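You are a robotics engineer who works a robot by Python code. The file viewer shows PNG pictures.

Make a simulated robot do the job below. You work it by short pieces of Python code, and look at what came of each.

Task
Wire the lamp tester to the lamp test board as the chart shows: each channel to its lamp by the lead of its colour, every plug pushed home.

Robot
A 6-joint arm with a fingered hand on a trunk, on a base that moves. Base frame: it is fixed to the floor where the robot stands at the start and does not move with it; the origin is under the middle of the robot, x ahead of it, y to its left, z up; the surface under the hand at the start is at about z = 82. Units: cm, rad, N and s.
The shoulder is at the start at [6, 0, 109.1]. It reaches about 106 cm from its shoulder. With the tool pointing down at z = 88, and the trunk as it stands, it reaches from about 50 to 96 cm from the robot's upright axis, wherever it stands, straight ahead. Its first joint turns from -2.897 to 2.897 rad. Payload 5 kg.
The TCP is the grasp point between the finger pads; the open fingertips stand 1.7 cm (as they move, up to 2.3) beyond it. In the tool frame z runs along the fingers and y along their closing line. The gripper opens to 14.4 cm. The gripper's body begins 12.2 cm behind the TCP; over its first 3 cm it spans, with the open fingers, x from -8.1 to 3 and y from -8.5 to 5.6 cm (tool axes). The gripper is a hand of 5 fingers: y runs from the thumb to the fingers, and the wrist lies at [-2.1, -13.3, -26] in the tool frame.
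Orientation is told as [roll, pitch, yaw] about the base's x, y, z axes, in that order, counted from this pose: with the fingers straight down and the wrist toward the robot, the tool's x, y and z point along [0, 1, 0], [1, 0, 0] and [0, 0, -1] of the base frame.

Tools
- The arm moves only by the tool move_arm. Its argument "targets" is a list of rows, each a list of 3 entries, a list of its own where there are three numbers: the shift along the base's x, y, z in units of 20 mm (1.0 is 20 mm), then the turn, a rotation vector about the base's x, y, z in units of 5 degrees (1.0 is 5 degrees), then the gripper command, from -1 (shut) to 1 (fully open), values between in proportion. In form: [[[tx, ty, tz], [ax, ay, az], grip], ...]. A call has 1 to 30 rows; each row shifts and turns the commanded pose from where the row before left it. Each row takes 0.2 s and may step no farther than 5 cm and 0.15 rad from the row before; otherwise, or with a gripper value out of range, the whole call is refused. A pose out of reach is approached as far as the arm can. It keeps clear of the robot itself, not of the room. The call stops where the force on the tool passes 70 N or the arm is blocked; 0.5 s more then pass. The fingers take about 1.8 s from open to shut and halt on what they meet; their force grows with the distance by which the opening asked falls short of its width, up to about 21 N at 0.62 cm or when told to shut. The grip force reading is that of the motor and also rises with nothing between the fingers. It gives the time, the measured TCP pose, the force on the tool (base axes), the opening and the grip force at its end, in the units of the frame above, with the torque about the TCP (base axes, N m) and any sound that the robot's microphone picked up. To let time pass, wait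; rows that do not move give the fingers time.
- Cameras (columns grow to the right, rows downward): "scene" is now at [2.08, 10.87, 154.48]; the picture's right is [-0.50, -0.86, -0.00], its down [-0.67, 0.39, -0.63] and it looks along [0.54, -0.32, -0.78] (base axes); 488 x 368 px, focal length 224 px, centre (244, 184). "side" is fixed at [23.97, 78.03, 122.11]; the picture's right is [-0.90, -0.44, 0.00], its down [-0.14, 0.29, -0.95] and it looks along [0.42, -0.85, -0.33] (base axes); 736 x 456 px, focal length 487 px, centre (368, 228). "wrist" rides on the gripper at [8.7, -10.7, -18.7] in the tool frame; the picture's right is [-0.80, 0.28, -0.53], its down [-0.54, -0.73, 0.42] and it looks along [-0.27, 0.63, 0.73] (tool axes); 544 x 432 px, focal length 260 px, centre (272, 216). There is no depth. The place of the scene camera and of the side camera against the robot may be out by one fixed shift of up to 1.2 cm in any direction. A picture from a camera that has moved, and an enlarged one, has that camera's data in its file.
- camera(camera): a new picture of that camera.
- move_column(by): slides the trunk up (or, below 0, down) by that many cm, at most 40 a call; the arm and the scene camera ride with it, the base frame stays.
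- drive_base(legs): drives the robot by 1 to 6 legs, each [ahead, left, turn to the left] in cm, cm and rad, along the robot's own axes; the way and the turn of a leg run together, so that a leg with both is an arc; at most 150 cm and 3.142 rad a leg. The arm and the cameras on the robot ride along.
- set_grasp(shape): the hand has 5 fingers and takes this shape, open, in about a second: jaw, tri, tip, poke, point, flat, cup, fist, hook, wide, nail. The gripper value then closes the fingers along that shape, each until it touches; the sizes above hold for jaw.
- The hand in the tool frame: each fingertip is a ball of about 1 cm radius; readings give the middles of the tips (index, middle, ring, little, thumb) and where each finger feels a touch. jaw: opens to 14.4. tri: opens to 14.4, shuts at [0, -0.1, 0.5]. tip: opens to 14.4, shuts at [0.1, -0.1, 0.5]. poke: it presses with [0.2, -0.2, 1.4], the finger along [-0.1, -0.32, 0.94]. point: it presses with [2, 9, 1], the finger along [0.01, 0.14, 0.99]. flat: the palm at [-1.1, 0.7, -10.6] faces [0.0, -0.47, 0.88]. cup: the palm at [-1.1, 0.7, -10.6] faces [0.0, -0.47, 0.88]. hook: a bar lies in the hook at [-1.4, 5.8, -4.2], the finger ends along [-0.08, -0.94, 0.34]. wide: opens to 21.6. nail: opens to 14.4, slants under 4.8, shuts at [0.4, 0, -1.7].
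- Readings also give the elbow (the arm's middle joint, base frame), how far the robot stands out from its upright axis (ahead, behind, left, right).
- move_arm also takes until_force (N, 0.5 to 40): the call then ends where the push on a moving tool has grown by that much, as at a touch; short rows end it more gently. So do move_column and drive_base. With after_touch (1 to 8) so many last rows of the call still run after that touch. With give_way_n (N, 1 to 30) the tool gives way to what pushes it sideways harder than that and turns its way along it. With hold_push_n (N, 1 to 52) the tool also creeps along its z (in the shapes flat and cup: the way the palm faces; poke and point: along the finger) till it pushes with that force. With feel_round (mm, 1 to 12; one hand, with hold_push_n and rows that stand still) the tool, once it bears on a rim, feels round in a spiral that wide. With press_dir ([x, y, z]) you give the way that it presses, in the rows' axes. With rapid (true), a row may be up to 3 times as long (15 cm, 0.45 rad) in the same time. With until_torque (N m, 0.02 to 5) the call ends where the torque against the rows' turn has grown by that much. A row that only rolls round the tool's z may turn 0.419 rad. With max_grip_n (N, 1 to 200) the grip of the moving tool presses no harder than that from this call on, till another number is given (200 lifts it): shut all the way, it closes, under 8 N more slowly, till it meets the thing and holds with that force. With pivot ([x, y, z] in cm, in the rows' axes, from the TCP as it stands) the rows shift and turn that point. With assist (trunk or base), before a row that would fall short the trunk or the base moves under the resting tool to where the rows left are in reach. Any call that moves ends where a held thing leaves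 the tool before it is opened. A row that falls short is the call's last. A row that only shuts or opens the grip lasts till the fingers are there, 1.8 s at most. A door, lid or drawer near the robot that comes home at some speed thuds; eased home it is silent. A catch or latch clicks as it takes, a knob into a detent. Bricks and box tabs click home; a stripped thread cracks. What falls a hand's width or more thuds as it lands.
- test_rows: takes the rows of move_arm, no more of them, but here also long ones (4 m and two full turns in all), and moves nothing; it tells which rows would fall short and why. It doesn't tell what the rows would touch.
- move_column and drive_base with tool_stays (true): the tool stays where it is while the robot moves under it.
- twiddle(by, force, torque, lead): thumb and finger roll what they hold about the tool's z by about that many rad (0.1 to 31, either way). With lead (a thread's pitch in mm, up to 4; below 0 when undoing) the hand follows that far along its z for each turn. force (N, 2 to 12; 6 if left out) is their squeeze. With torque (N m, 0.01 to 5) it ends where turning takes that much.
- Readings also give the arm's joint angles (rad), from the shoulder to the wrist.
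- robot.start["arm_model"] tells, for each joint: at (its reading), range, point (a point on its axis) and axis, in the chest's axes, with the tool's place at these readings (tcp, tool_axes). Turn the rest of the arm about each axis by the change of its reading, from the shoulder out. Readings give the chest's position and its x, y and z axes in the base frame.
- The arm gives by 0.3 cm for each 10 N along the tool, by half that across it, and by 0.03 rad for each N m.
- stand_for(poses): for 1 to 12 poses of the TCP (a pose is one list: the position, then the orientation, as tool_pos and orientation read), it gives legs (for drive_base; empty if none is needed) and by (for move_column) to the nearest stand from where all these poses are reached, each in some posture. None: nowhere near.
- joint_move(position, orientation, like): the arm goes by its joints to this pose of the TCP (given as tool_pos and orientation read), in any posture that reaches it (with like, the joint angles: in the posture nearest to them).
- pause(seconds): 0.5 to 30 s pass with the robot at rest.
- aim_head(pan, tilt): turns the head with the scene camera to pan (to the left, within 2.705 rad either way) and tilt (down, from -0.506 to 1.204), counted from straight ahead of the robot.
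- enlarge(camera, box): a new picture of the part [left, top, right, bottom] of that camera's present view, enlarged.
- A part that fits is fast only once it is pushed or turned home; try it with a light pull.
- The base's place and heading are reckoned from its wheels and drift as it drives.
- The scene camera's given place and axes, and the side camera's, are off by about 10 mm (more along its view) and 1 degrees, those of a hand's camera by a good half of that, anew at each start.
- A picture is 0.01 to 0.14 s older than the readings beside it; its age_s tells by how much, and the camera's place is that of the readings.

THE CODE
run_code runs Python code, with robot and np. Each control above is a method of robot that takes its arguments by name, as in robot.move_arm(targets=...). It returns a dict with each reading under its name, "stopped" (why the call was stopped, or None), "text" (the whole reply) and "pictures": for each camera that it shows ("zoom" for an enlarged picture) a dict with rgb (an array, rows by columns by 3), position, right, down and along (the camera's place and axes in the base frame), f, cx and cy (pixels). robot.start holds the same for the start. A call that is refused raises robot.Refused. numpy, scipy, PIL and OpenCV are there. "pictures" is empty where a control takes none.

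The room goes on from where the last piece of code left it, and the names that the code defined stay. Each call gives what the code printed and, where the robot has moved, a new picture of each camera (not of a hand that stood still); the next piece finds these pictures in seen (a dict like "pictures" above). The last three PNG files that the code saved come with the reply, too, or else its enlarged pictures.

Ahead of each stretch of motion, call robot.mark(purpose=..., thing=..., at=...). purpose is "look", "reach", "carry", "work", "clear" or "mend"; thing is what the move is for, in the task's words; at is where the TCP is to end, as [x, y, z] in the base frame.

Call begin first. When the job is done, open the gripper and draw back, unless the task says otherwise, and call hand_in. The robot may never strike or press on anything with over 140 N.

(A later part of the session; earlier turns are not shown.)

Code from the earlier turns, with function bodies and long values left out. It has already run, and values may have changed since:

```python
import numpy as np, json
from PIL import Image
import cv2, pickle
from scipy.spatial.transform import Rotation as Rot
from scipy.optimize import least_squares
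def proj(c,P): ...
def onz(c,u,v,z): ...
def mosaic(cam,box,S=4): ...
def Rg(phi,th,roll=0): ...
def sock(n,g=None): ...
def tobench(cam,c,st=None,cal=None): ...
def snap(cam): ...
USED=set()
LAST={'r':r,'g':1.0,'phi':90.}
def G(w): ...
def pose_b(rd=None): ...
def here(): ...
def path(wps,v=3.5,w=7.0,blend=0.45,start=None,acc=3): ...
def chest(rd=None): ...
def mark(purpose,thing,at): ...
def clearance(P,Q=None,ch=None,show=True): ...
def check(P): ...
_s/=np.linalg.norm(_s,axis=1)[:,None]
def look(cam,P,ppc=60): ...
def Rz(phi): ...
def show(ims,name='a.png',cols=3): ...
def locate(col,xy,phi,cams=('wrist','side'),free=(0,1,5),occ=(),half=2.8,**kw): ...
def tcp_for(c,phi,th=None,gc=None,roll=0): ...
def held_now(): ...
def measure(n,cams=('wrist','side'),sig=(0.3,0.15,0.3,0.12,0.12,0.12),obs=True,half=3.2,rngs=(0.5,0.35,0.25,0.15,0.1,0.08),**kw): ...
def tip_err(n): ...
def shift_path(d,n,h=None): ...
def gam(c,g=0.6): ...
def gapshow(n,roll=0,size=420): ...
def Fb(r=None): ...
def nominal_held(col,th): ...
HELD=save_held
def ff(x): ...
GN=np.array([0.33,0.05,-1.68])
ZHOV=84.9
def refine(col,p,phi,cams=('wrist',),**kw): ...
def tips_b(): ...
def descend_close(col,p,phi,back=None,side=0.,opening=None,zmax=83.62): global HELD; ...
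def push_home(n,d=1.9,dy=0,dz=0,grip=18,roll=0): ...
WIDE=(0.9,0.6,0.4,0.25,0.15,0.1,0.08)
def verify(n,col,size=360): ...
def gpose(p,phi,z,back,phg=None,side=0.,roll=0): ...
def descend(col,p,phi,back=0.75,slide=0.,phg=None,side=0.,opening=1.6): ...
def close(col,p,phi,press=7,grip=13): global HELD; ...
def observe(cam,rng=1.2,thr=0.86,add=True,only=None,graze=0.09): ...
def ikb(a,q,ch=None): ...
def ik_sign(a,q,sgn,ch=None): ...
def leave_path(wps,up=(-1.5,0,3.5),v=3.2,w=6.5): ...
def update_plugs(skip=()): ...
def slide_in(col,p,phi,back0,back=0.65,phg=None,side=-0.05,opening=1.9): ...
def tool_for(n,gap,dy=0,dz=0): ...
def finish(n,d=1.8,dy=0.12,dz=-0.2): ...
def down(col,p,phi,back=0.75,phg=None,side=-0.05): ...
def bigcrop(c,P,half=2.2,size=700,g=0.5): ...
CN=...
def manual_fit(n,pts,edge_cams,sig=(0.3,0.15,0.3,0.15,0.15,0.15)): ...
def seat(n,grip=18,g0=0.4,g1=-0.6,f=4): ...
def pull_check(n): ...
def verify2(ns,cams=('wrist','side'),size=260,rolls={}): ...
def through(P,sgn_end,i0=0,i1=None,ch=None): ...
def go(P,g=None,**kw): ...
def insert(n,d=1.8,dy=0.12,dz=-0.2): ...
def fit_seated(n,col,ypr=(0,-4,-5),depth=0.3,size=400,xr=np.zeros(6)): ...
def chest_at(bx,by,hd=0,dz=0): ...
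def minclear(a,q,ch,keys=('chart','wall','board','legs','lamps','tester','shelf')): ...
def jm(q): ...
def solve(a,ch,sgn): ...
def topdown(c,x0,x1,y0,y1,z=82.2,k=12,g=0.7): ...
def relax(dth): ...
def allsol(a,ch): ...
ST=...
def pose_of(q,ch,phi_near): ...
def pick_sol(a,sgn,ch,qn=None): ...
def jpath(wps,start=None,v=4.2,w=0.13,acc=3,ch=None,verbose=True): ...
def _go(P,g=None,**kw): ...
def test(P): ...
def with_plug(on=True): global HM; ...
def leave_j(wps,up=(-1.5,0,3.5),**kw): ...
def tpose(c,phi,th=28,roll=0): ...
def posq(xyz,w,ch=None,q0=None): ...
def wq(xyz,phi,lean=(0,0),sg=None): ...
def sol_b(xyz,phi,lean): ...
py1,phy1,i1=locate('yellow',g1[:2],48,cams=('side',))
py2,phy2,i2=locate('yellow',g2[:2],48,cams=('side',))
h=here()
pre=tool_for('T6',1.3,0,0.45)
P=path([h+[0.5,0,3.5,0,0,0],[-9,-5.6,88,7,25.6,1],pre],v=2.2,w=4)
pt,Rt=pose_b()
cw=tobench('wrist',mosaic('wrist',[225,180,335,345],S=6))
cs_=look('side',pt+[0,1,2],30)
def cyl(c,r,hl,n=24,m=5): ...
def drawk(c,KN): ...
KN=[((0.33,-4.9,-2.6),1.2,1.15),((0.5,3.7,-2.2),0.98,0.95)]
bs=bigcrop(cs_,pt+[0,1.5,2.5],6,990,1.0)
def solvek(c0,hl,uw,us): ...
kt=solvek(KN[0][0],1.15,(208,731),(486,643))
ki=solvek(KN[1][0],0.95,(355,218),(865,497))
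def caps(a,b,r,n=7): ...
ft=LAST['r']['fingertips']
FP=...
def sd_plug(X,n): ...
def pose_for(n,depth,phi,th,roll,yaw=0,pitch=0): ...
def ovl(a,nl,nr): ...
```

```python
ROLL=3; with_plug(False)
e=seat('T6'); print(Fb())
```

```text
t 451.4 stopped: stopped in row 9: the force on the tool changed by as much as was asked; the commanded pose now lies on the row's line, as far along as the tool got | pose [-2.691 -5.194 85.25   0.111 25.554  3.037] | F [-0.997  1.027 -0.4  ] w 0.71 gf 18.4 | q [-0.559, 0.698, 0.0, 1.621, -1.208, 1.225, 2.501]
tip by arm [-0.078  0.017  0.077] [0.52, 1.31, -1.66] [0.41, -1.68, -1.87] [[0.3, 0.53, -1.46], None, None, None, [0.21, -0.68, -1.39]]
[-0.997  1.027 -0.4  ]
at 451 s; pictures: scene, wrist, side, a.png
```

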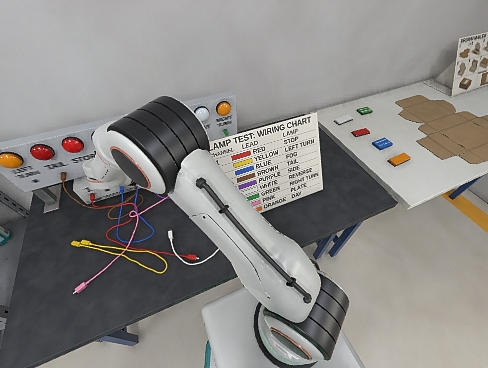

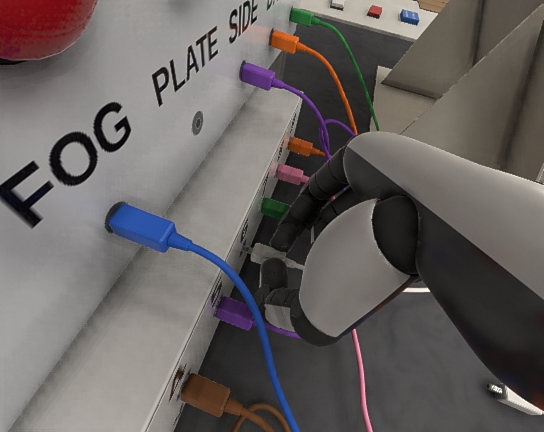

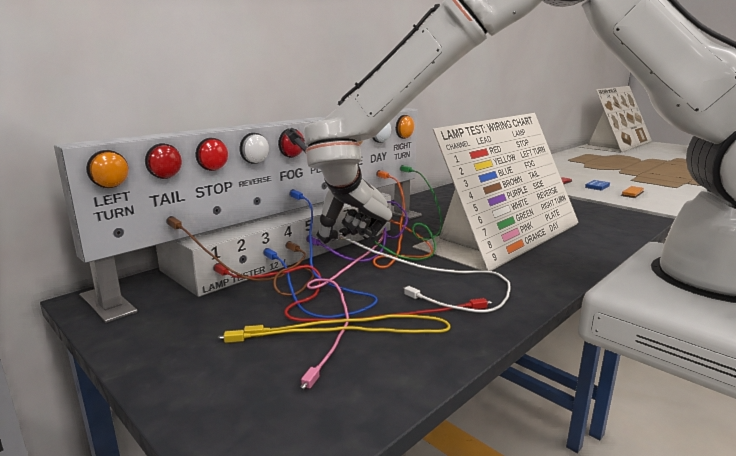

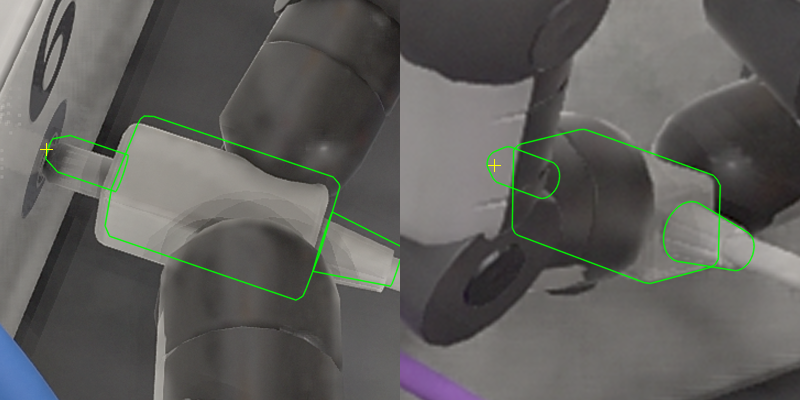

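```python
measure('T6'); print(LAST['rec']['o'].keys()); print(ovl(here(),'T5','T7'))
c=LAST['cs'][0]; show([bigcrop(c,sock('T6')-[0.5,0,0],1.3,600,0.8)['rgb']],'b.png')
```

```text
wrist sees ['L6']
reg [-0.001 -0.05   0.074 -0.002 -0.    -0.   ]
fit white n [67, 15] inl 0.93 moved [ 0.115  0.011 -0.028  0.011 -0.006 -0.007]
tip - socket [0.037 0.012 0.062] yaw,pitch(down),roll [-0.339 -0.209  3.678] pc [ 0.859 -0.085 -0.92 ]
dict_keys(['L6'])
(np.float64(0.2), np.float64(0.09))
at 451 s; pictures: a.png, b.png
```

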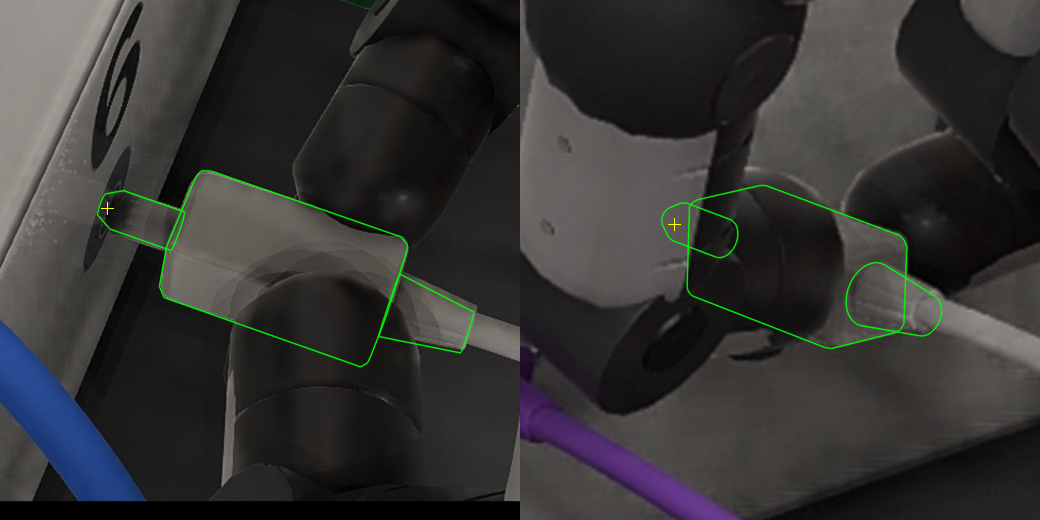

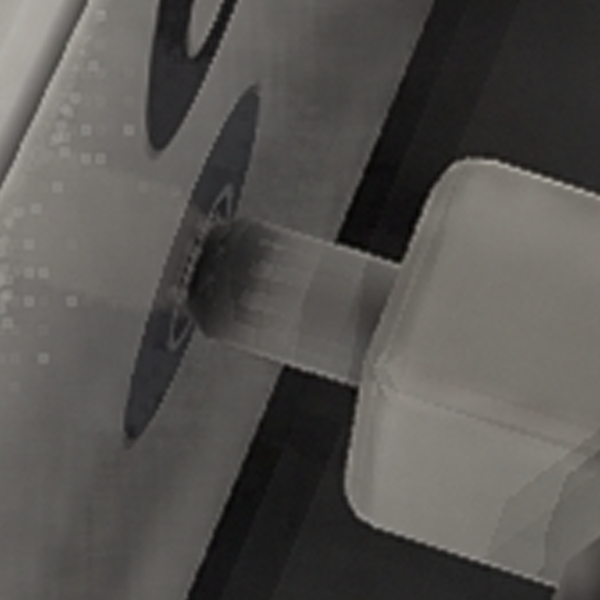

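```python
mark('work','white lead plug into its socket',tool_for('T6',-1))
r=go(shift_path([0.75,0,-0.06],5),until_force=5); e=tip_err('T6'); print(e,r.get('touch'))
if r['stopped'] and 0.2<e[0]<0.6:
    s=finish('T6',1.8,0.2,-0.05); print(s,USED)
show(gapshow('T6',size=340))
```

```text
t 452.5 stopped: stopped in row 3: the force on the tool changed by as much as was asked; the commanded pose now lies on the row's line, as far along as the tool got | pose [-2.528 -5.296 85.26  -0.175 25.497  2.807] | F [-0.536  1.826  1.   ] w 0.73 gf 18.5 | q [-0.557, 0.702, 0.0, 1.614, -1.21, 1.23, 2.499]
[ 0.201 -0.098  0.069] [[0.18, 0.57, -1.34], None, None, None, [0.18, -0.82, -1.36]]
t 454.3 stopped: None | pose [-1.525 -5.134 85.35  -0.462 25.497  2.922] | F [-19.183  -0.915   6.2  ] w 0.8 gf 17.9 | q [-0.548, 0.728, 0.0, 1.569, -1.206, 1.244, 2.473]
['heard: snap'] [0.52, 1.31, -1.66] [0.25, -1.55, -1.82] [[0.18, 0.67, -1.29], None, None, None, [-0.05, -0.71, -1.47]]
t 455.2 stopped: None | pose [-1.699 -5.152 85.42  -0.061 25.669  2.865] | F [2.585 0.485 3.   ] w 0.74 gf 17.9 | q [-0.552, 0.716, 0.0, 1.588, -1.21, 1.232, 2.487]
pull [2.585 0.485 3.   ] [] [0.52, 1.31, -1.66] [0.45, -1.53, -1.82]
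True {'T5', 'T6', 'T9', 'T1', 'T8', 'T7', 'L9', 'L2', 'T4', 'L7', 'L8', 'T3', 'L5'}
at 455 s; pictures: scene, wrist, side, a.png
```

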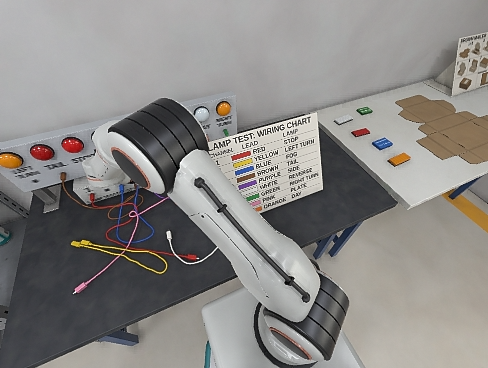

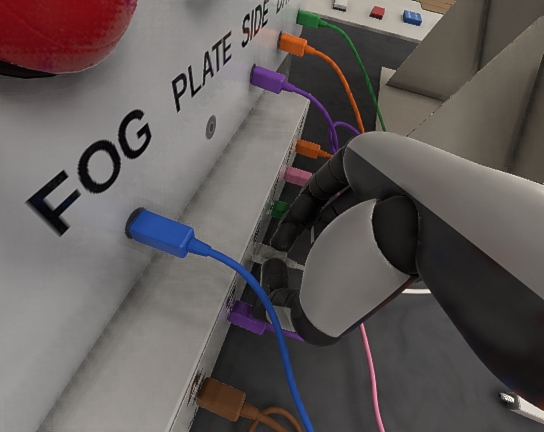

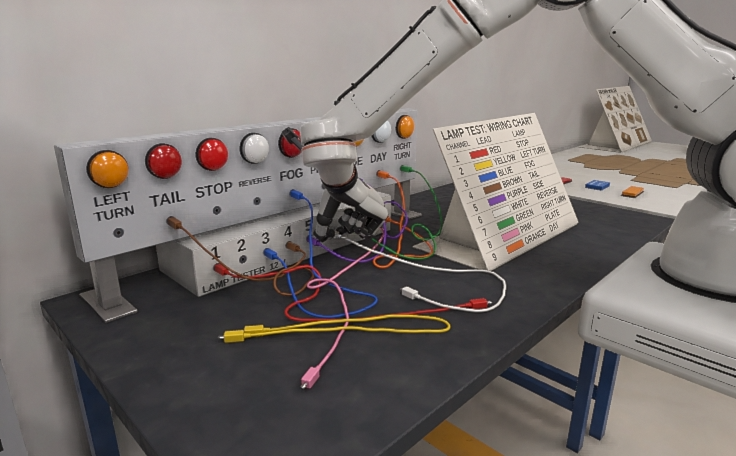

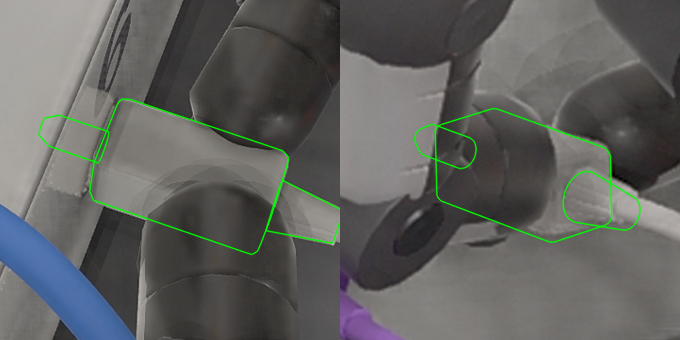

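```python
g2=onz(tobench('side',snap('side')),410,293,82.6); print(g2)
pw2,phw2,i2=locate('white',g2[:2],-3,cams=('side','scene'),rngs=WIDE); show(i2)
ch=chest(); ROLL=0
for th in(24,26):
  TH=th
  for sk in(0,6,12):
    a=gpose(pw2,phw2,83.1,0.8,phw2+sk); q,e=ikb(a,np.array(LAST['r']['joint angles'])); print(th,sk,q,round(e,2))
for th in(24,26):
    a=np.r_[tcp_for(sock('L4')+[-2.1,0,0.65],0,th,GN),0,th,0]; q=pick_sol(a,1,ch); print(q,minclear(a,q,ch,('lamps','board')))
```

```text
[-25.76   -1.756  82.6  ]
fit white n [73, 80] inl 0.8 moved [-0.04  0.1  -0.02]
  -> [-25.795  -1.653  82.6  ] -4.2
24 0 [-0.925  0.537  0.     2.061 -1.097  1.296  2.887] 0.0
24 6 [-0.934  0.505  0.     2.121 -1.149  1.231  2.892] 0.0
24 12 [-0.94   0.473  0.     2.18  -1.208  1.165  2.901] 0.0
26 0 [-0.939  0.541  0.     2.072 -1.123  1.293  2.94 ] 0.0
26 6 [-0.948  0.508  0.     2.133 -1.177  1.227  2.949] 0.0
26 12 [-0.953  0.476  0.     2.194 -1.24   1.161  2.962] 0.0
[-0.685  1.011  0.     0.836 -1.304  1.809  1.972] (1.0, 'thumbtip', 'board')
[-0.692  0.989  0.     0.886 -1.308  1.766  2.039] (1.0, 'thumbtip', 'board')
at 455 s; pictures: a.png
```

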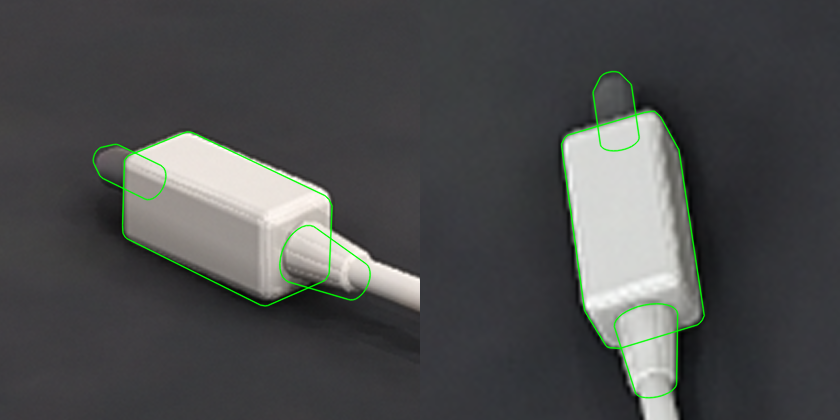

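```python
TH=25.5; ROLL=0
hov=gpose(pw2,phw2,ZHOV+0.2,1.0)
P=leave_path([[-15,-3.5,90,-2,25.5,1],hov+[1.5,0,2.2,0,0,0],hov],up=(-1.6,0,3.0),v=3.2,w=5.6); Q=check(P); print(Q[:,6].max())
if test(P):
    mark('reach','white lead plug',hov); r=go(P,G(1.9))
    pw2,phw2,ims=refine('white',pw2,phw2,rngs=WIDE); show(ims,'b.png')
```

```text
rows 14 ik err 0.0 min|q6| 1.23 max dq 0.08 q end [-0.939  0.491  0.     2.079 -1.113  1.331  2.885]
clear: [(-0.2, 'index', 'plugs', 0), (-0.2, 'indextip', 'plugs', 0), (-0.2, 'thumb', 'plugs', 0), (-0.1, 'thumbtip', 'plugs', 2), (0.9, 'indextip', 'tester', 3), (0.9, 'thumbtip', 'tester', 3), (1.1, 'thumb', 'tester', 3), (1.3, 'index', 'tester', 2), (2.0, 'curled', 'plugs', 1)]
2.8852666871919315
test: every row is in reach
t 460.7 stopped: None | pose [-26.502  -1.568  83.32   -4.072  25.325   0.229] | F [-0.089 -0.349 -0.5  ] w 2.0 gf 0.0 | q [-0.939, 0.49, 0.0, 2.08, -1.108, 1.325, 2.887]
fit white n [63] inl 0.97 moved [-0.003  0.09   0.01 ]
  -> [-25.792  -1.564  82.6  ] -3.6
at 461 s; pictures: scene, wrist, side, b.png
```

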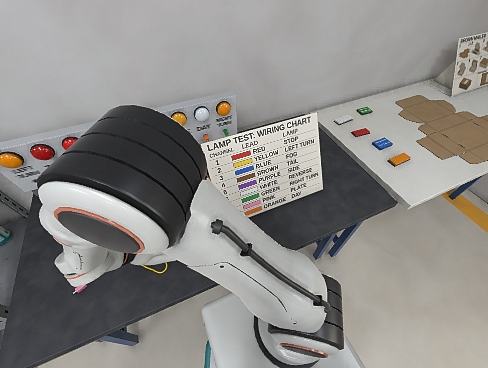

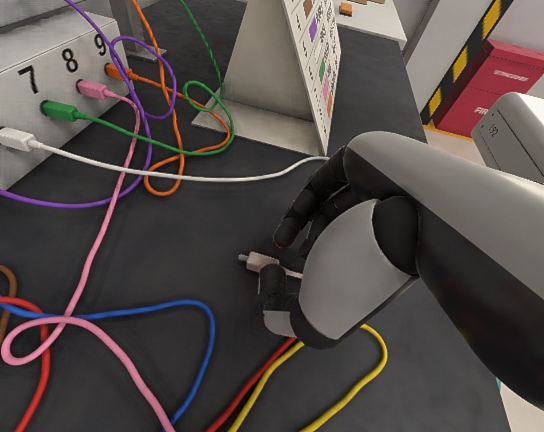

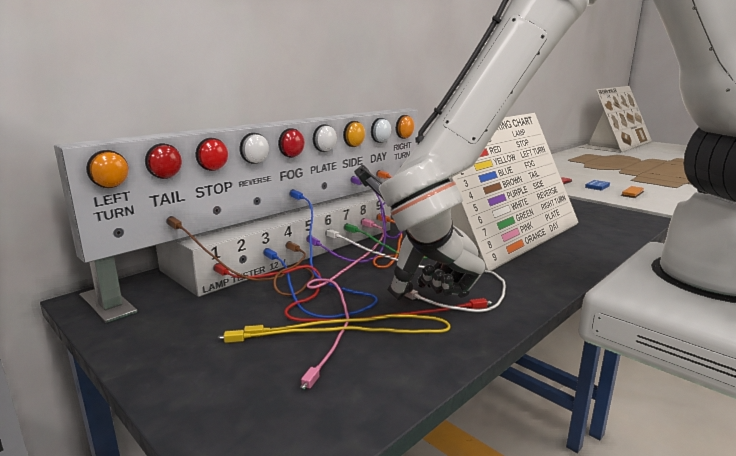

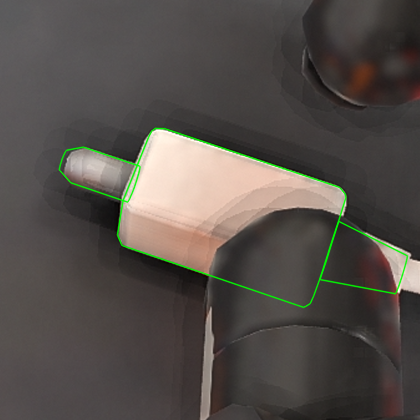

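```python
ok=down('white',pw2,phw2,0.8); print(ok)
if ok:
    close('white',pw2,phw2); w_=LAST['r']['gripper_width']
    if 0.55<w_<1.3:
        h=here(); with_plug(); pre=tool_for('L4',1.2,0,0.4); print(pre)
        P=path([h+[0.5,0.3,4.5,0,0,0],[-14,4.5,96,-2,25.5,0],pre+[-3,0,0.4,0,0,0],pre],v=2.8,w=4); Q=check(P)
        if test(P):
            mark('carry','white lead plug',pre); r=go(P,-1,max_grip_n=16)
            measure('L4')
```

```text
t 461.8 stopped: None | pose [-26.164  -1.565  81.72   -3.613  25.325   0.115] | F [ 0.467  0.482 -0.6  ] w 2.0 gf 0.0 | q [-0.934, 0.531, 0.0, 2.072, -1.117, 1.293, 2.915]
tips z [83.228 83.442] behind centre [0.77  0.053] touch None
True
t 463.3 stopped: None | pose [-26.083  -1.494  81.33   -3.613  25.439   0.229] | F [0.156 0.161 5.3  ] w 1.11 gf 13.4 | q [-0.934, 0.539, 0.0, 2.07, -1.117, 1.285, 2.923]
tips z [83.07  83.212] [0.51, 1.3, -1.69] [0.35, -1.71, -1.91] touch [[0.12, 0.96, -1.42], None, None, None, [0.09, -1.38, -1.5]]
fit white n [70] inl 0.96 moved [0.077 0.212 0.018 0.048]
pc [ 0.889 -0.166 -1.004] ypr in hand [ 2.782 -0.075  0.803] grip behind centre 0.75
[ 1.073  8.446 94.216 -2.782 25.425  0.   ]
rows 15 ik err 0.0 min|q6| 1.28 max dq 0.14 q end [-0.707  0.962  0.     0.931 -1.307  1.812  2.067]
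clear: [(-0.2, 'plug', 'table', 0), (-0.1, 'thumbtip', 'table', 0), (-0.0, 'indextip', 'table', 0), (0.5, 'thumb', 'table', 0), (0.9, 'index', 'table', 0), (1.2, 'plug', 'board', 15), (1.9, 'curled', 'table', 0), (3.1, 'index', 'plugs', 15), (3.2, 'thumbtip', 'board', 15)]
test: every row is in reach
t 467.4 stopped: None | pose [ 0.984  8.532 94.11  -2.983 25.439 -0.344] | F [ 0.255 -0.122 -0.5  ] w 0.74 gf 7.0 | q [-0.71, 0.962, 0.0, 0.934, -1.312, 1.819, 2.07]
wrist sees []
reg [0. 0. 0. 0. 0. 0.]
fit white n [40, 5] inl 0.98 moved [ 0.073  0.125 -0.105 -0.012  0.042 -0.011]
tip - socket [-1.217  0.186  0.09 ] yaw,pitch(down),roll [-0.807  2.431 -0.255] pc [ 0.905 -0.297 -0.883]
at 467 s; pictures: scene, wrist, side, a.png
```

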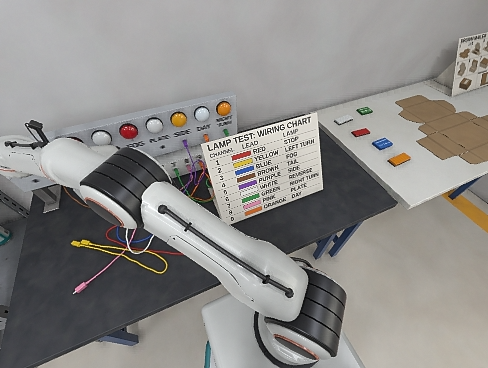

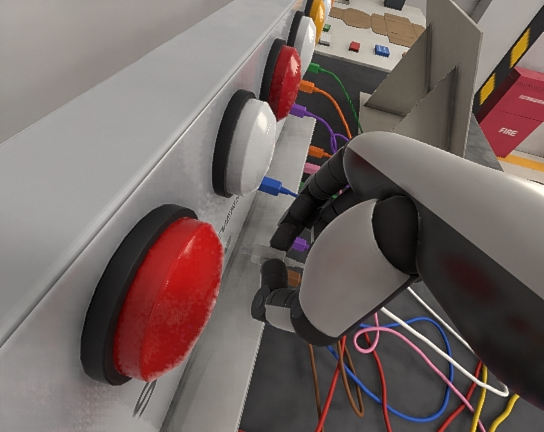

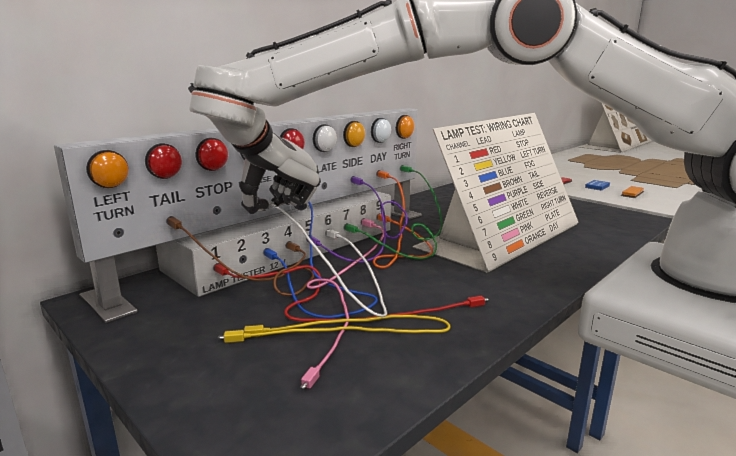

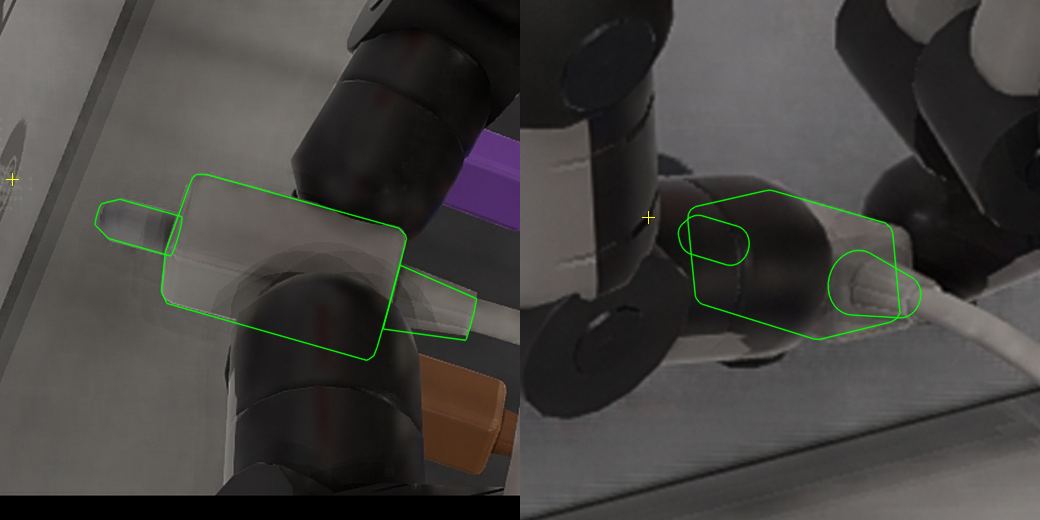

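```python
pp,RR=held_now(); cw,cs_=LAST['cs']
def stretch(b):
    d=dict(b); im=b['rgb'].astype(np.float32); lo,hi=np.percentile(im[im.sum(2)>0],[35,99.5]); d['rgb']=np.clip((im-lo)/(hi-lo)*235+10,0,255).astype(np.uint8); return d
bw=stretch(bigcrop(cw,pp+RR[:,0]*0.6,3.3,800,1.0)); bs=stretch(bigcrop(cs_,pp-RR[:,0]*1.4,1.9,800,1.0))
i1=bw['rgb'].copy(); i2=bs['rgb'].copy()
for k,v in CN.items():
    u=proj(bw,RR@np.array(v)+pp); u2=proj(bs,RR@np.array(v)+pp); print(k,u.round(),u2.round())
    cv2.circle(i1,tuple(int(x) for x in u),2,(0,255,0),-1); cv2.circle(i2,tuple(int(x) for x in u2),2,(0,255,0),-1)
u=proj(bw,sock('L4')); print('sock',u); cv2.circle(i1,tuple(int(x) for x in u),2,(255,255,0),-1)
show([i1,i2])
```

```text
tfr [341. 283.] [177. 171.]
tfl [299. 400.] [-29. 217.]
bfl [292. 469.] [ -6. 442.]
bfr [333. 355.] [199. 393.]
trr [650. 370.] [483. 259.]
trl [619. 490.] [276. 308.]
brl [600. 557.] [298. 536.]
brr [630. 439.] [504. 486.]
rel [747. 498.] [513. 434.]
tip [198. 343.] [-30. 271.]
sock [ 64.839 289.836]
at 467 s; pictures: a.png
```

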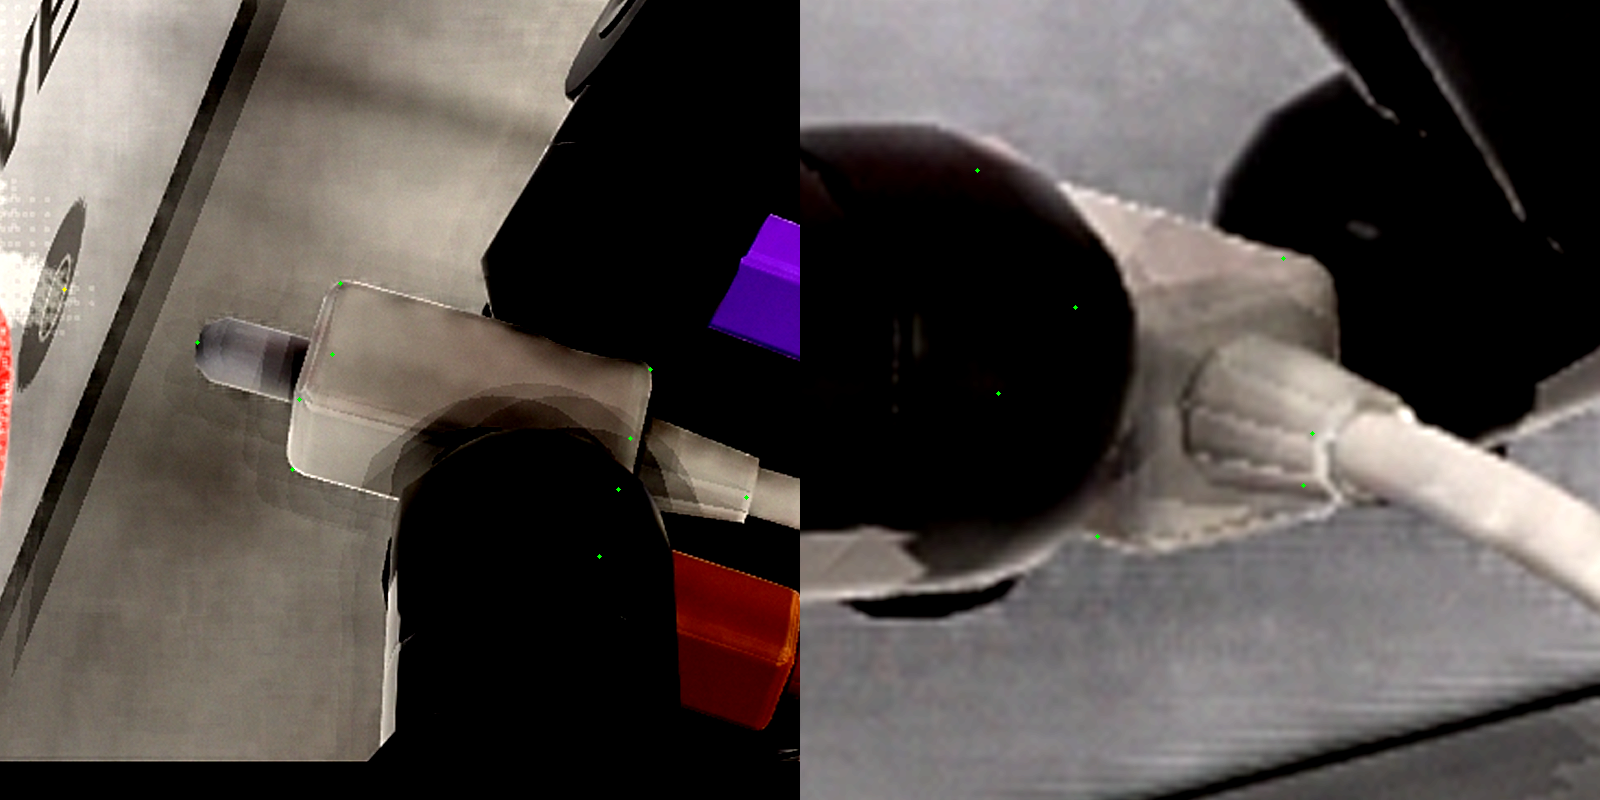

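```python
dw=np.array([10,-8])
W_={k:np.array(v)+dw for k,v in {'tfr':(339,284),'tfl':(301,402),'bfl':(294,467),'trr':(647,369),'tip':(198,345),'rel':(752,490)}.items()}
manual_fit('L4',[(bw,W_),(bs,{'trr':(522,266),'brl':(345,545),'brr':(533,510),'rel':(570,455)})],[])
with_plug(False); a=tool_for('L4',-1.0); print(a); o=clearance(np.array([a]))
if a[4]<24: relax(24-a[4])
```

```text
tip - socket [-1.275  0.135  0.131] ypr [ 1.466  0.378 -0.622] pc [ 0.84  -0.15  -0.865]
[ 3.261  8.474 93.96  -4.451 25.792  0.   ]
clear: [(0.9, 'thumb', 'board', 0), (1.0, 'thumbtip', 'board', 0), (1.3, 'indextip', 'board', 0), (1.7, 'palm', 'lamps', 0), (1.9, 'index', 'board', 0), (2.0, 'thumb', 'lamps', 0), (2.2, 'index', 'plugs', 0), (2.7, 'indextip', 'plugs', 0), (2.9, 'index', 'lamps', 0)]
at 467 s; pictures: a.png
```

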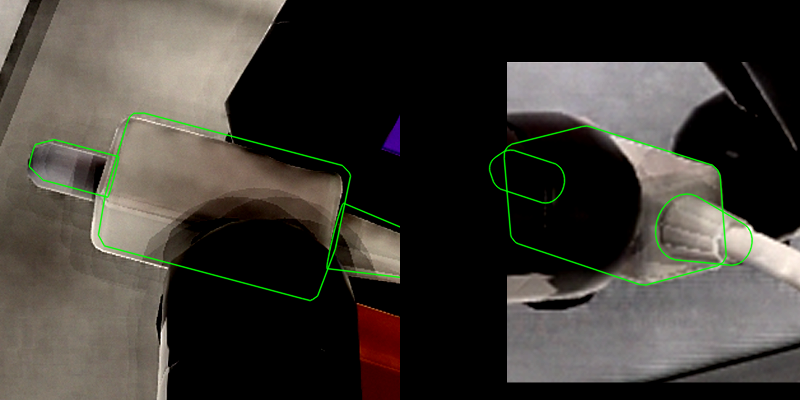

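```python
s=insert('L4',dy=0.2,dz=-0.15); print(s,USED)
```

```text
t 470.1 stopped: stopped in row 10: the force on the tool changed by as much as was asked; the commanded pose now lies on the row's line, as far along as the tool got | pose [ 2.66   8.528 93.93  -4.129 25.955 -0.172] | F [-1.209  0.423  0.4  ] w 0.65 gf 15.3 | q [-0.696, 1.021, 0.0, 0.831, -1.332, 1.859, 2.032]
tip by arm [ 0.395  0.074 -0.023] [0.52, 1.29, -1.64] [0.25, -1.56, -1.79] [[0.27, 0.53, -1.39], None, None, None, [0.21, -0.76, -1.38]]
t 471.8 stopped: None | pose [ 3.811  8.541 93.64  -4.358 26.07  -0.   ] | F [-17.752  -1.366   0.4  ] w 0.84 gf 18.1 | q [-0.686, 1.087, 0.0, 0.717, -1.354, 1.904, 1.974]
['heard: snap'] [0.52, 1.29, -1.64] [0.1, -1.51, -1.94] [[0.37, 0.65, -1.35], None, None, None, [0.11, -0.64, -1.62]]
t 472.9 stopped: None | pose [ 3.555  8.546 93.73  -4.243 25.84   0.057] | F [3.192 2.076 0.6  ] w 0.74 gf 18.7 | q [-0.689, 1.063, 0.0, 0.759, -1.344, 1.887, 1.993]
pull [3.192 2.076 0.6  ] [] [0.54, 1.18, -1.54] [0.33, -1.66, -1.92]
True {'T5', 'T6', 'T9', 'T1', 'T8', 'T7', 'L9', 'L2', 'T4', 'L7', 'L4', 'L8', 'T3', 'L5'}
at 473 s; pictures: scene, wrist, side, a.png
```

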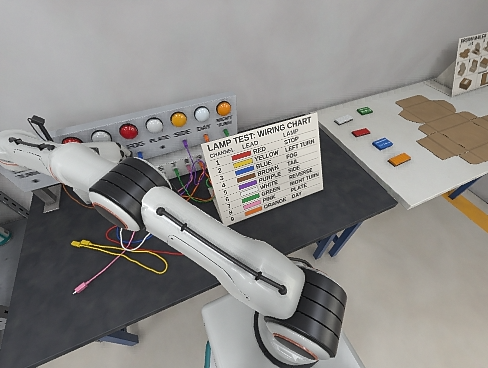

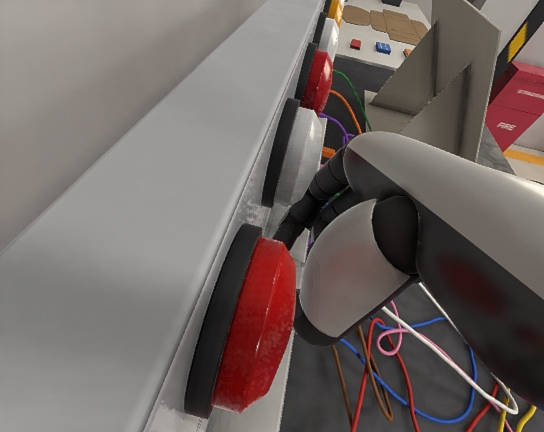

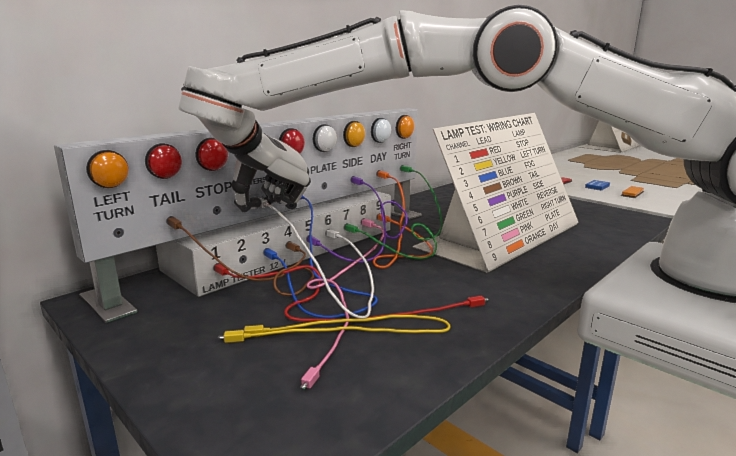

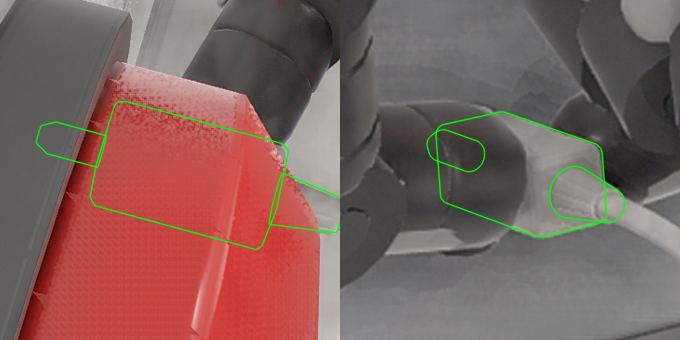

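```python
sd=tobench('side',snap('side'))
py1,phy1,i1=locate('yellow',py1[:2],phy1,cams=('side','scene'))
py2,phy2,i2=locate('yellow',py2[:2],phy2,cams=('side','scene'))
pr_,phr_,i3=locate('red',onz(sd,476,302,82.6)[:2],-119,cams=('side',),rngs=WIDE)
pk,phk,i4=locate('pink',onz(sd,311,376,82.6)[:2],110,cams=('side','scene'),rngs=WIDE)
show(i1+i2+i3+i4,cols=4); print((py2-py1)@Rz(phy1))
TH=26; ROLL=0
PS={'y1':gpose(py1,phy1,83.2,0.6),'y2':gpose(py2,phy2,83.2,0.8),'red':gpose(pr_,phr_,83.2,0.8),'pink':gpose(pk,phk,83.2,0.8)}
for n in('L1','T2','L3','L6'): PS[n]=np.r_[tcp_for(sock(n)+[-2.1,0,0.65],0,26,GN),0,26,0]
for bx,by in((-72,5),(-72,12),(-76,12),(-78,22),(-72,22)):
    ch=chest_at(bx,by); print(bx,by)
    for k,a in PS.items():
        print('   ',k,[(q.round(2)[[0,3,4,5,6]].tolist(),round(jm(q),2)) for q in allsol(a,ch) if q[6]>0 and q[4]<0.3])
```

```text
fit yellow n [89, 79] inl 0.79 moved [-0.348  0.151  0.07 ]
  -> [-16.533  27.598  82.6  ] 53.1
fit yellow n [82, 53] inl 0.73 moved [ 0.262 -0.088  0.056]
  -> [-17.301  24.694  82.6  ] 55.1
fit red n [79] inl 0.92 moved [0.074 0.112 0.049]
  -> [-35.746  -7.286  82.6  ] -116.2
fit pink n [67, 109] inl 0.6 moved [0.337 0.147 0.069]
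  -> [-32.263  25.756  82.6  ] 113.9
[-2.784 -1.129  0.   ]
-72 5
    y1 []
    y2 []
    red [([0.13, 1.99, -2.81, -1.59, 1.04], 0.05)]
    pink []
    L1 [([-0.66, 1.04, -1.28, 1.66, 2.1], 0.9)]
    T2 [([-0.44, 1.73, -1.3, 1.14, 2.53], 0.47)]
    L3 [([-0.43, 1.5, -1.25, 1.31, 2.24], 0.76)]
    L6 [([0.01, 1.72, -1.27, 0.9, 2.2], 0.8)]
-72 12
    y1 []
    y2 []
    red []
    pink []
    L1 [([-0.57, 1.27, -1.25, 1.51, 2.18], 0.82)]
    T2 [([-0.32, 1.83, -1.36, 1.03, 2.56], 0.44)]
    L3 [([-0.32, 1.61, -1.26, 1.19, 2.26], 0.75)]
    L6 [([0.13, 1.7, -1.25, 0.8, 2.15], 0.86)]
-76 12
    y1 []
    y2 []
    red [([0.25, 1.81, -2.86, -1.68, 1.0], 0.01)]
    pink [([0.14, 2.52, -1.24, -0.78, 1.35], 0.04)]
    L1 [([-0.54, 1.08, -1.26, 1.55, 2.08], 0.92)]
    T2 [([-0.3, 1.68, -1.33, 1.05, 2.47], 0.53)]
    L3 [([-0.3, 1.45, -1.24, 1.22, 2.17], 0.83)]
    L6 [([0.12, 1.55, -1.21, 0.85, 2.06], 0.94)]
-78 22
    y1 []
    y2 [([0.03, 2.39, 0.21, -0.45, 0.75], 0.17)]
    red [([0.41, 1.61, -0.87, 1.76, 2.96], 0.04)]
    pink [([0.42, 2.39, -1.53, -0.89, 1.47], 0.18)]
    L1 [([-0.39, 1.24, -1.24, 1.37, 2.11], 0.89)]
    T2 [([-0.12, 1.69, -1.36, 0.92, 2.44], 0.56)]
    L3 [([-0.14, 1.46, -1.23, 1.08, 2.12], 0.88)]
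    L6 [([0.28, 1.37, -1.1, 0.77, 1.87], 1.13)]
-72 22
    y1 []
    y2 [([0.04, 2.57, 0.21, -0.55, 0.79], 0.0)]
    red []
    pink [([0.5, 2.54, -1.53, -0.91, 1.37], 0.02)]
    L1 [([-0.43, 1.5, -1.25, 1.32, 2.24], 0.76)]
    T2 [([-0.13, 1.91, -1.44, 0.88, 2.58], 0.42)]
    L3 [([-0.15, 1.7, -1.27, 1.03, 2.24], 0.76)]
    L6 [([0.31, 1.62, -1.19, 0.68, 2.01], 0.95)]
at 473 s; pictures: a.png
```

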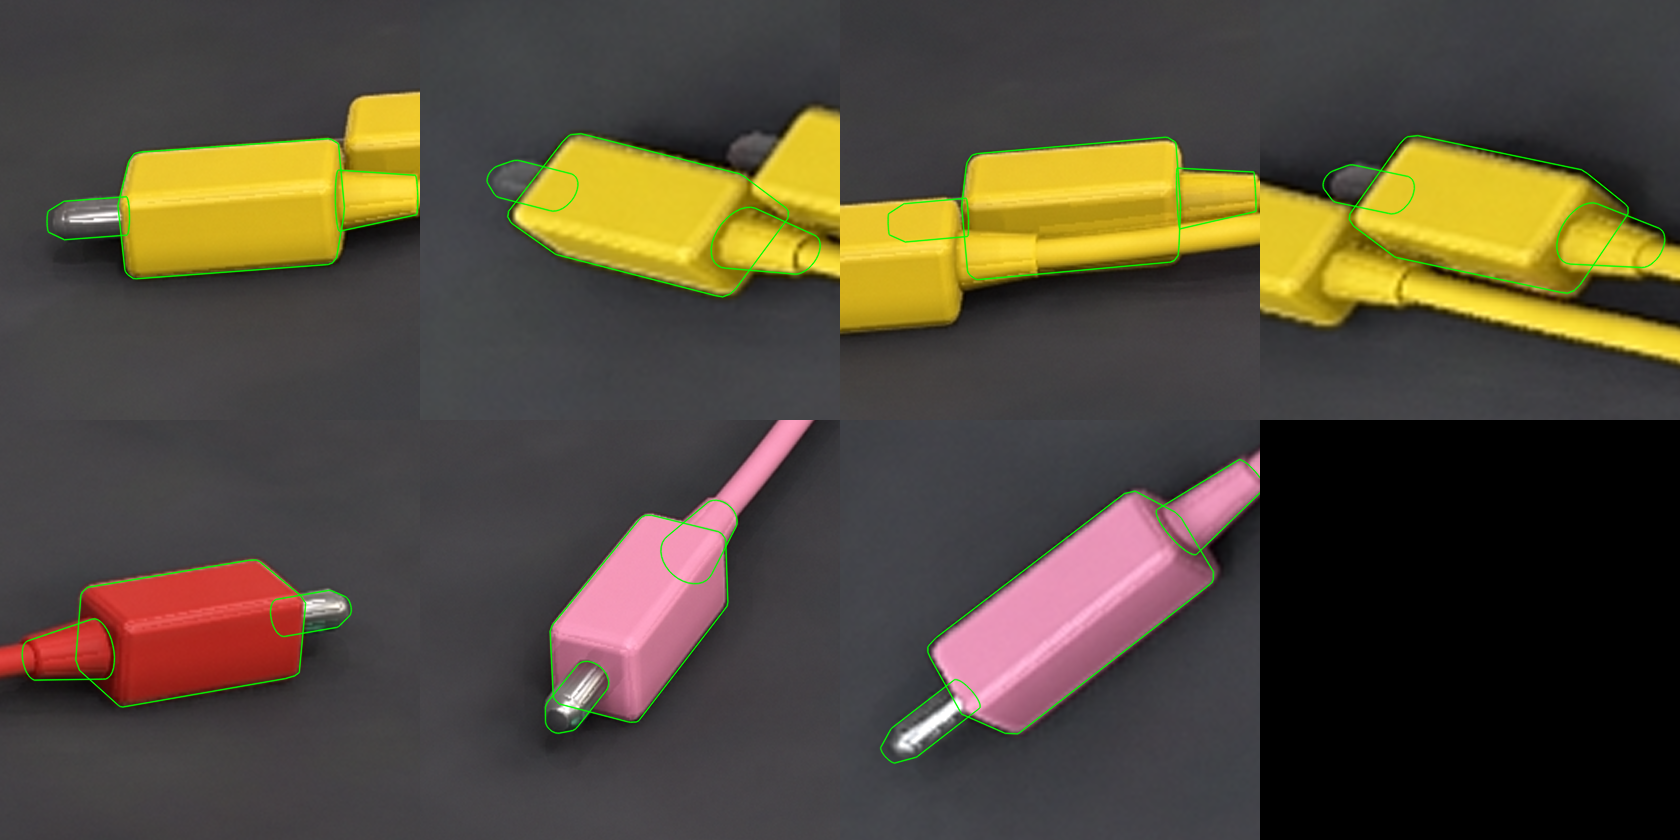

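```python
import inspect
names="here pose_b tips_b Fb G sock mark path leave_path through jpath leave_j posq sol_b allsol pick_sol chest_at minclear jm test check clearance with_plug go still shift_path locate refine gpose down slide_in close tool_for measure manual_fit bigcrop stretch relax seat finish insert push_home pull_check tip_err gapshow verify2 observe BA leg_to setBF look mosaic topdown onz tri tobench snap show".split()
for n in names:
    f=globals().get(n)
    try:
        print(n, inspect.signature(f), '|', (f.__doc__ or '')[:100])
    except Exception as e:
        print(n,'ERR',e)
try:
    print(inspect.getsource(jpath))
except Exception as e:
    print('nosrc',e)
print(pose_b(), ST, USED)
```

```text
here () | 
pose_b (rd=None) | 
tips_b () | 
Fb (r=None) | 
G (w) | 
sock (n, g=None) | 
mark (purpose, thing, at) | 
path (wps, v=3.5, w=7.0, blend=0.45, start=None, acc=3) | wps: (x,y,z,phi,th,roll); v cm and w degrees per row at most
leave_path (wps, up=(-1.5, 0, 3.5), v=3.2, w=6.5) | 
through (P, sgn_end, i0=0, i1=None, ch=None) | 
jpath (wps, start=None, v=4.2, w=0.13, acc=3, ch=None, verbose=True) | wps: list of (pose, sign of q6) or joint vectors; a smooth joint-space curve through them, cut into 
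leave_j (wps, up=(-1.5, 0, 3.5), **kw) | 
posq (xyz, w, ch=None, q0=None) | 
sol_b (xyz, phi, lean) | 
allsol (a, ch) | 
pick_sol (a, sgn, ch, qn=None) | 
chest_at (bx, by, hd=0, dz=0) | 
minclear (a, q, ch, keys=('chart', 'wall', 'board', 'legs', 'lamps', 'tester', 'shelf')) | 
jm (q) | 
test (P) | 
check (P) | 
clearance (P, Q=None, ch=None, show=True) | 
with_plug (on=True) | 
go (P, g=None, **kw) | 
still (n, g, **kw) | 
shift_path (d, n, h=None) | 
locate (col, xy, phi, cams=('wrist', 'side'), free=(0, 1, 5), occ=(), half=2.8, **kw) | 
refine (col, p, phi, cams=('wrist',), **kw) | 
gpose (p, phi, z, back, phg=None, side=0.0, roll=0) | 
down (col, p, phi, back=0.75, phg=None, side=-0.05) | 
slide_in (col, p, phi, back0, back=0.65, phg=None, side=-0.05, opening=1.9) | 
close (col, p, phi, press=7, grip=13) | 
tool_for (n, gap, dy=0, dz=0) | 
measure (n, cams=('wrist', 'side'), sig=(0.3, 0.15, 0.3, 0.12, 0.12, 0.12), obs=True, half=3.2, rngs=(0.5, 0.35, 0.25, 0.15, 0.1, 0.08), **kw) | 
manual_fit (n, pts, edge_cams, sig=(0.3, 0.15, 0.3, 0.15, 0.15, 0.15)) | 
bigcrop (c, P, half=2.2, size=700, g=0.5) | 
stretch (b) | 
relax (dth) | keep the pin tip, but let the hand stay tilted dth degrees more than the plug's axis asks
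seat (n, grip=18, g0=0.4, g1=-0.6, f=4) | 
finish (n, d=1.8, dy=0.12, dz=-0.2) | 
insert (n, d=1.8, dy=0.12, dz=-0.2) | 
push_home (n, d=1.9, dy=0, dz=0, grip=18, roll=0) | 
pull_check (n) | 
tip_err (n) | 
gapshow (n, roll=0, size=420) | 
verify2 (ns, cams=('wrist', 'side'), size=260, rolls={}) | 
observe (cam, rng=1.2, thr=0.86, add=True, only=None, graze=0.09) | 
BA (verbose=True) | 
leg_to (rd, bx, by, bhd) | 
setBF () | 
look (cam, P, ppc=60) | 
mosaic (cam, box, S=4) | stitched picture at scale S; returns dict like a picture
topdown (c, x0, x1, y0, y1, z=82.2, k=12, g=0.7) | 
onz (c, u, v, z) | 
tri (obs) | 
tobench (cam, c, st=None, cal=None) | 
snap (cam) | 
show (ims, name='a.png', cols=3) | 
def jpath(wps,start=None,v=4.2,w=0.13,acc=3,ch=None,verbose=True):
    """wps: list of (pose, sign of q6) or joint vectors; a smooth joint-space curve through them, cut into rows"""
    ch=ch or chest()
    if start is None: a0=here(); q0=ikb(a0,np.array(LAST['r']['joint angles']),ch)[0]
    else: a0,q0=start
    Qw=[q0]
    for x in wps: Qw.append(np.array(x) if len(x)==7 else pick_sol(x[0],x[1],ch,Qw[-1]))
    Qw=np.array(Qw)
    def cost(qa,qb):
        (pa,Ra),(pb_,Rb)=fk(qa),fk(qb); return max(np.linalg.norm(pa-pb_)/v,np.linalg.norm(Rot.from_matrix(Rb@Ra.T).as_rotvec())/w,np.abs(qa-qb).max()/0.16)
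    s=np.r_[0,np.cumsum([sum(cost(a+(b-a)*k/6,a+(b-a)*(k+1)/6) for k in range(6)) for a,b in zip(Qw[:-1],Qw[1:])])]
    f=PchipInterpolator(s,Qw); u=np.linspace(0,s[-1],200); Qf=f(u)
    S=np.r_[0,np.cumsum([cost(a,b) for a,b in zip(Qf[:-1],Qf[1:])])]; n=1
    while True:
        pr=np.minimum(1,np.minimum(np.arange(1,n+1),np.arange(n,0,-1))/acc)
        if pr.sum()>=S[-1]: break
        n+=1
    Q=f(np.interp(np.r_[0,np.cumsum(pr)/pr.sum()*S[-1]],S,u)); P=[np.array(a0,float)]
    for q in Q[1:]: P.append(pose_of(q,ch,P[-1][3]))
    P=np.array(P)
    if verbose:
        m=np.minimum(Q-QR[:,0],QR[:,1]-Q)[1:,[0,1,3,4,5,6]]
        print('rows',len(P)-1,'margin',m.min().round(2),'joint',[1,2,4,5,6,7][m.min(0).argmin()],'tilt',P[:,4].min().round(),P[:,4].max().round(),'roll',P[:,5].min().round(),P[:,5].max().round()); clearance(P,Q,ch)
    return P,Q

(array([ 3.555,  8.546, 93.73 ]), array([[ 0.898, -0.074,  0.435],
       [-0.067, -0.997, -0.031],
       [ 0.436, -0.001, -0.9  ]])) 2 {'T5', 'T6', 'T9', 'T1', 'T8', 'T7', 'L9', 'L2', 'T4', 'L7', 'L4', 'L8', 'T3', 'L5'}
at 473 s; pictures: none, as the robot has not moved
```

```python
cs=tobench('scene',mosaic('scene',[0,60,300,300],4))
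cd=tobench('side',mosaic('side',[150,100,650,456],3))
a=topdown(cs,-47,10,-30,45,k=12); b=topdown(cd,-47,10,-30,45,k=12)
Image.fromarray(a).save('a.png'); Image.fromarray(b).save('b.png'); Image.fromarray(gam(cd,0.8)['rgb']).save('c.png')
```

```text
at 473 s; pictures: a.png, b.png, c.png
```

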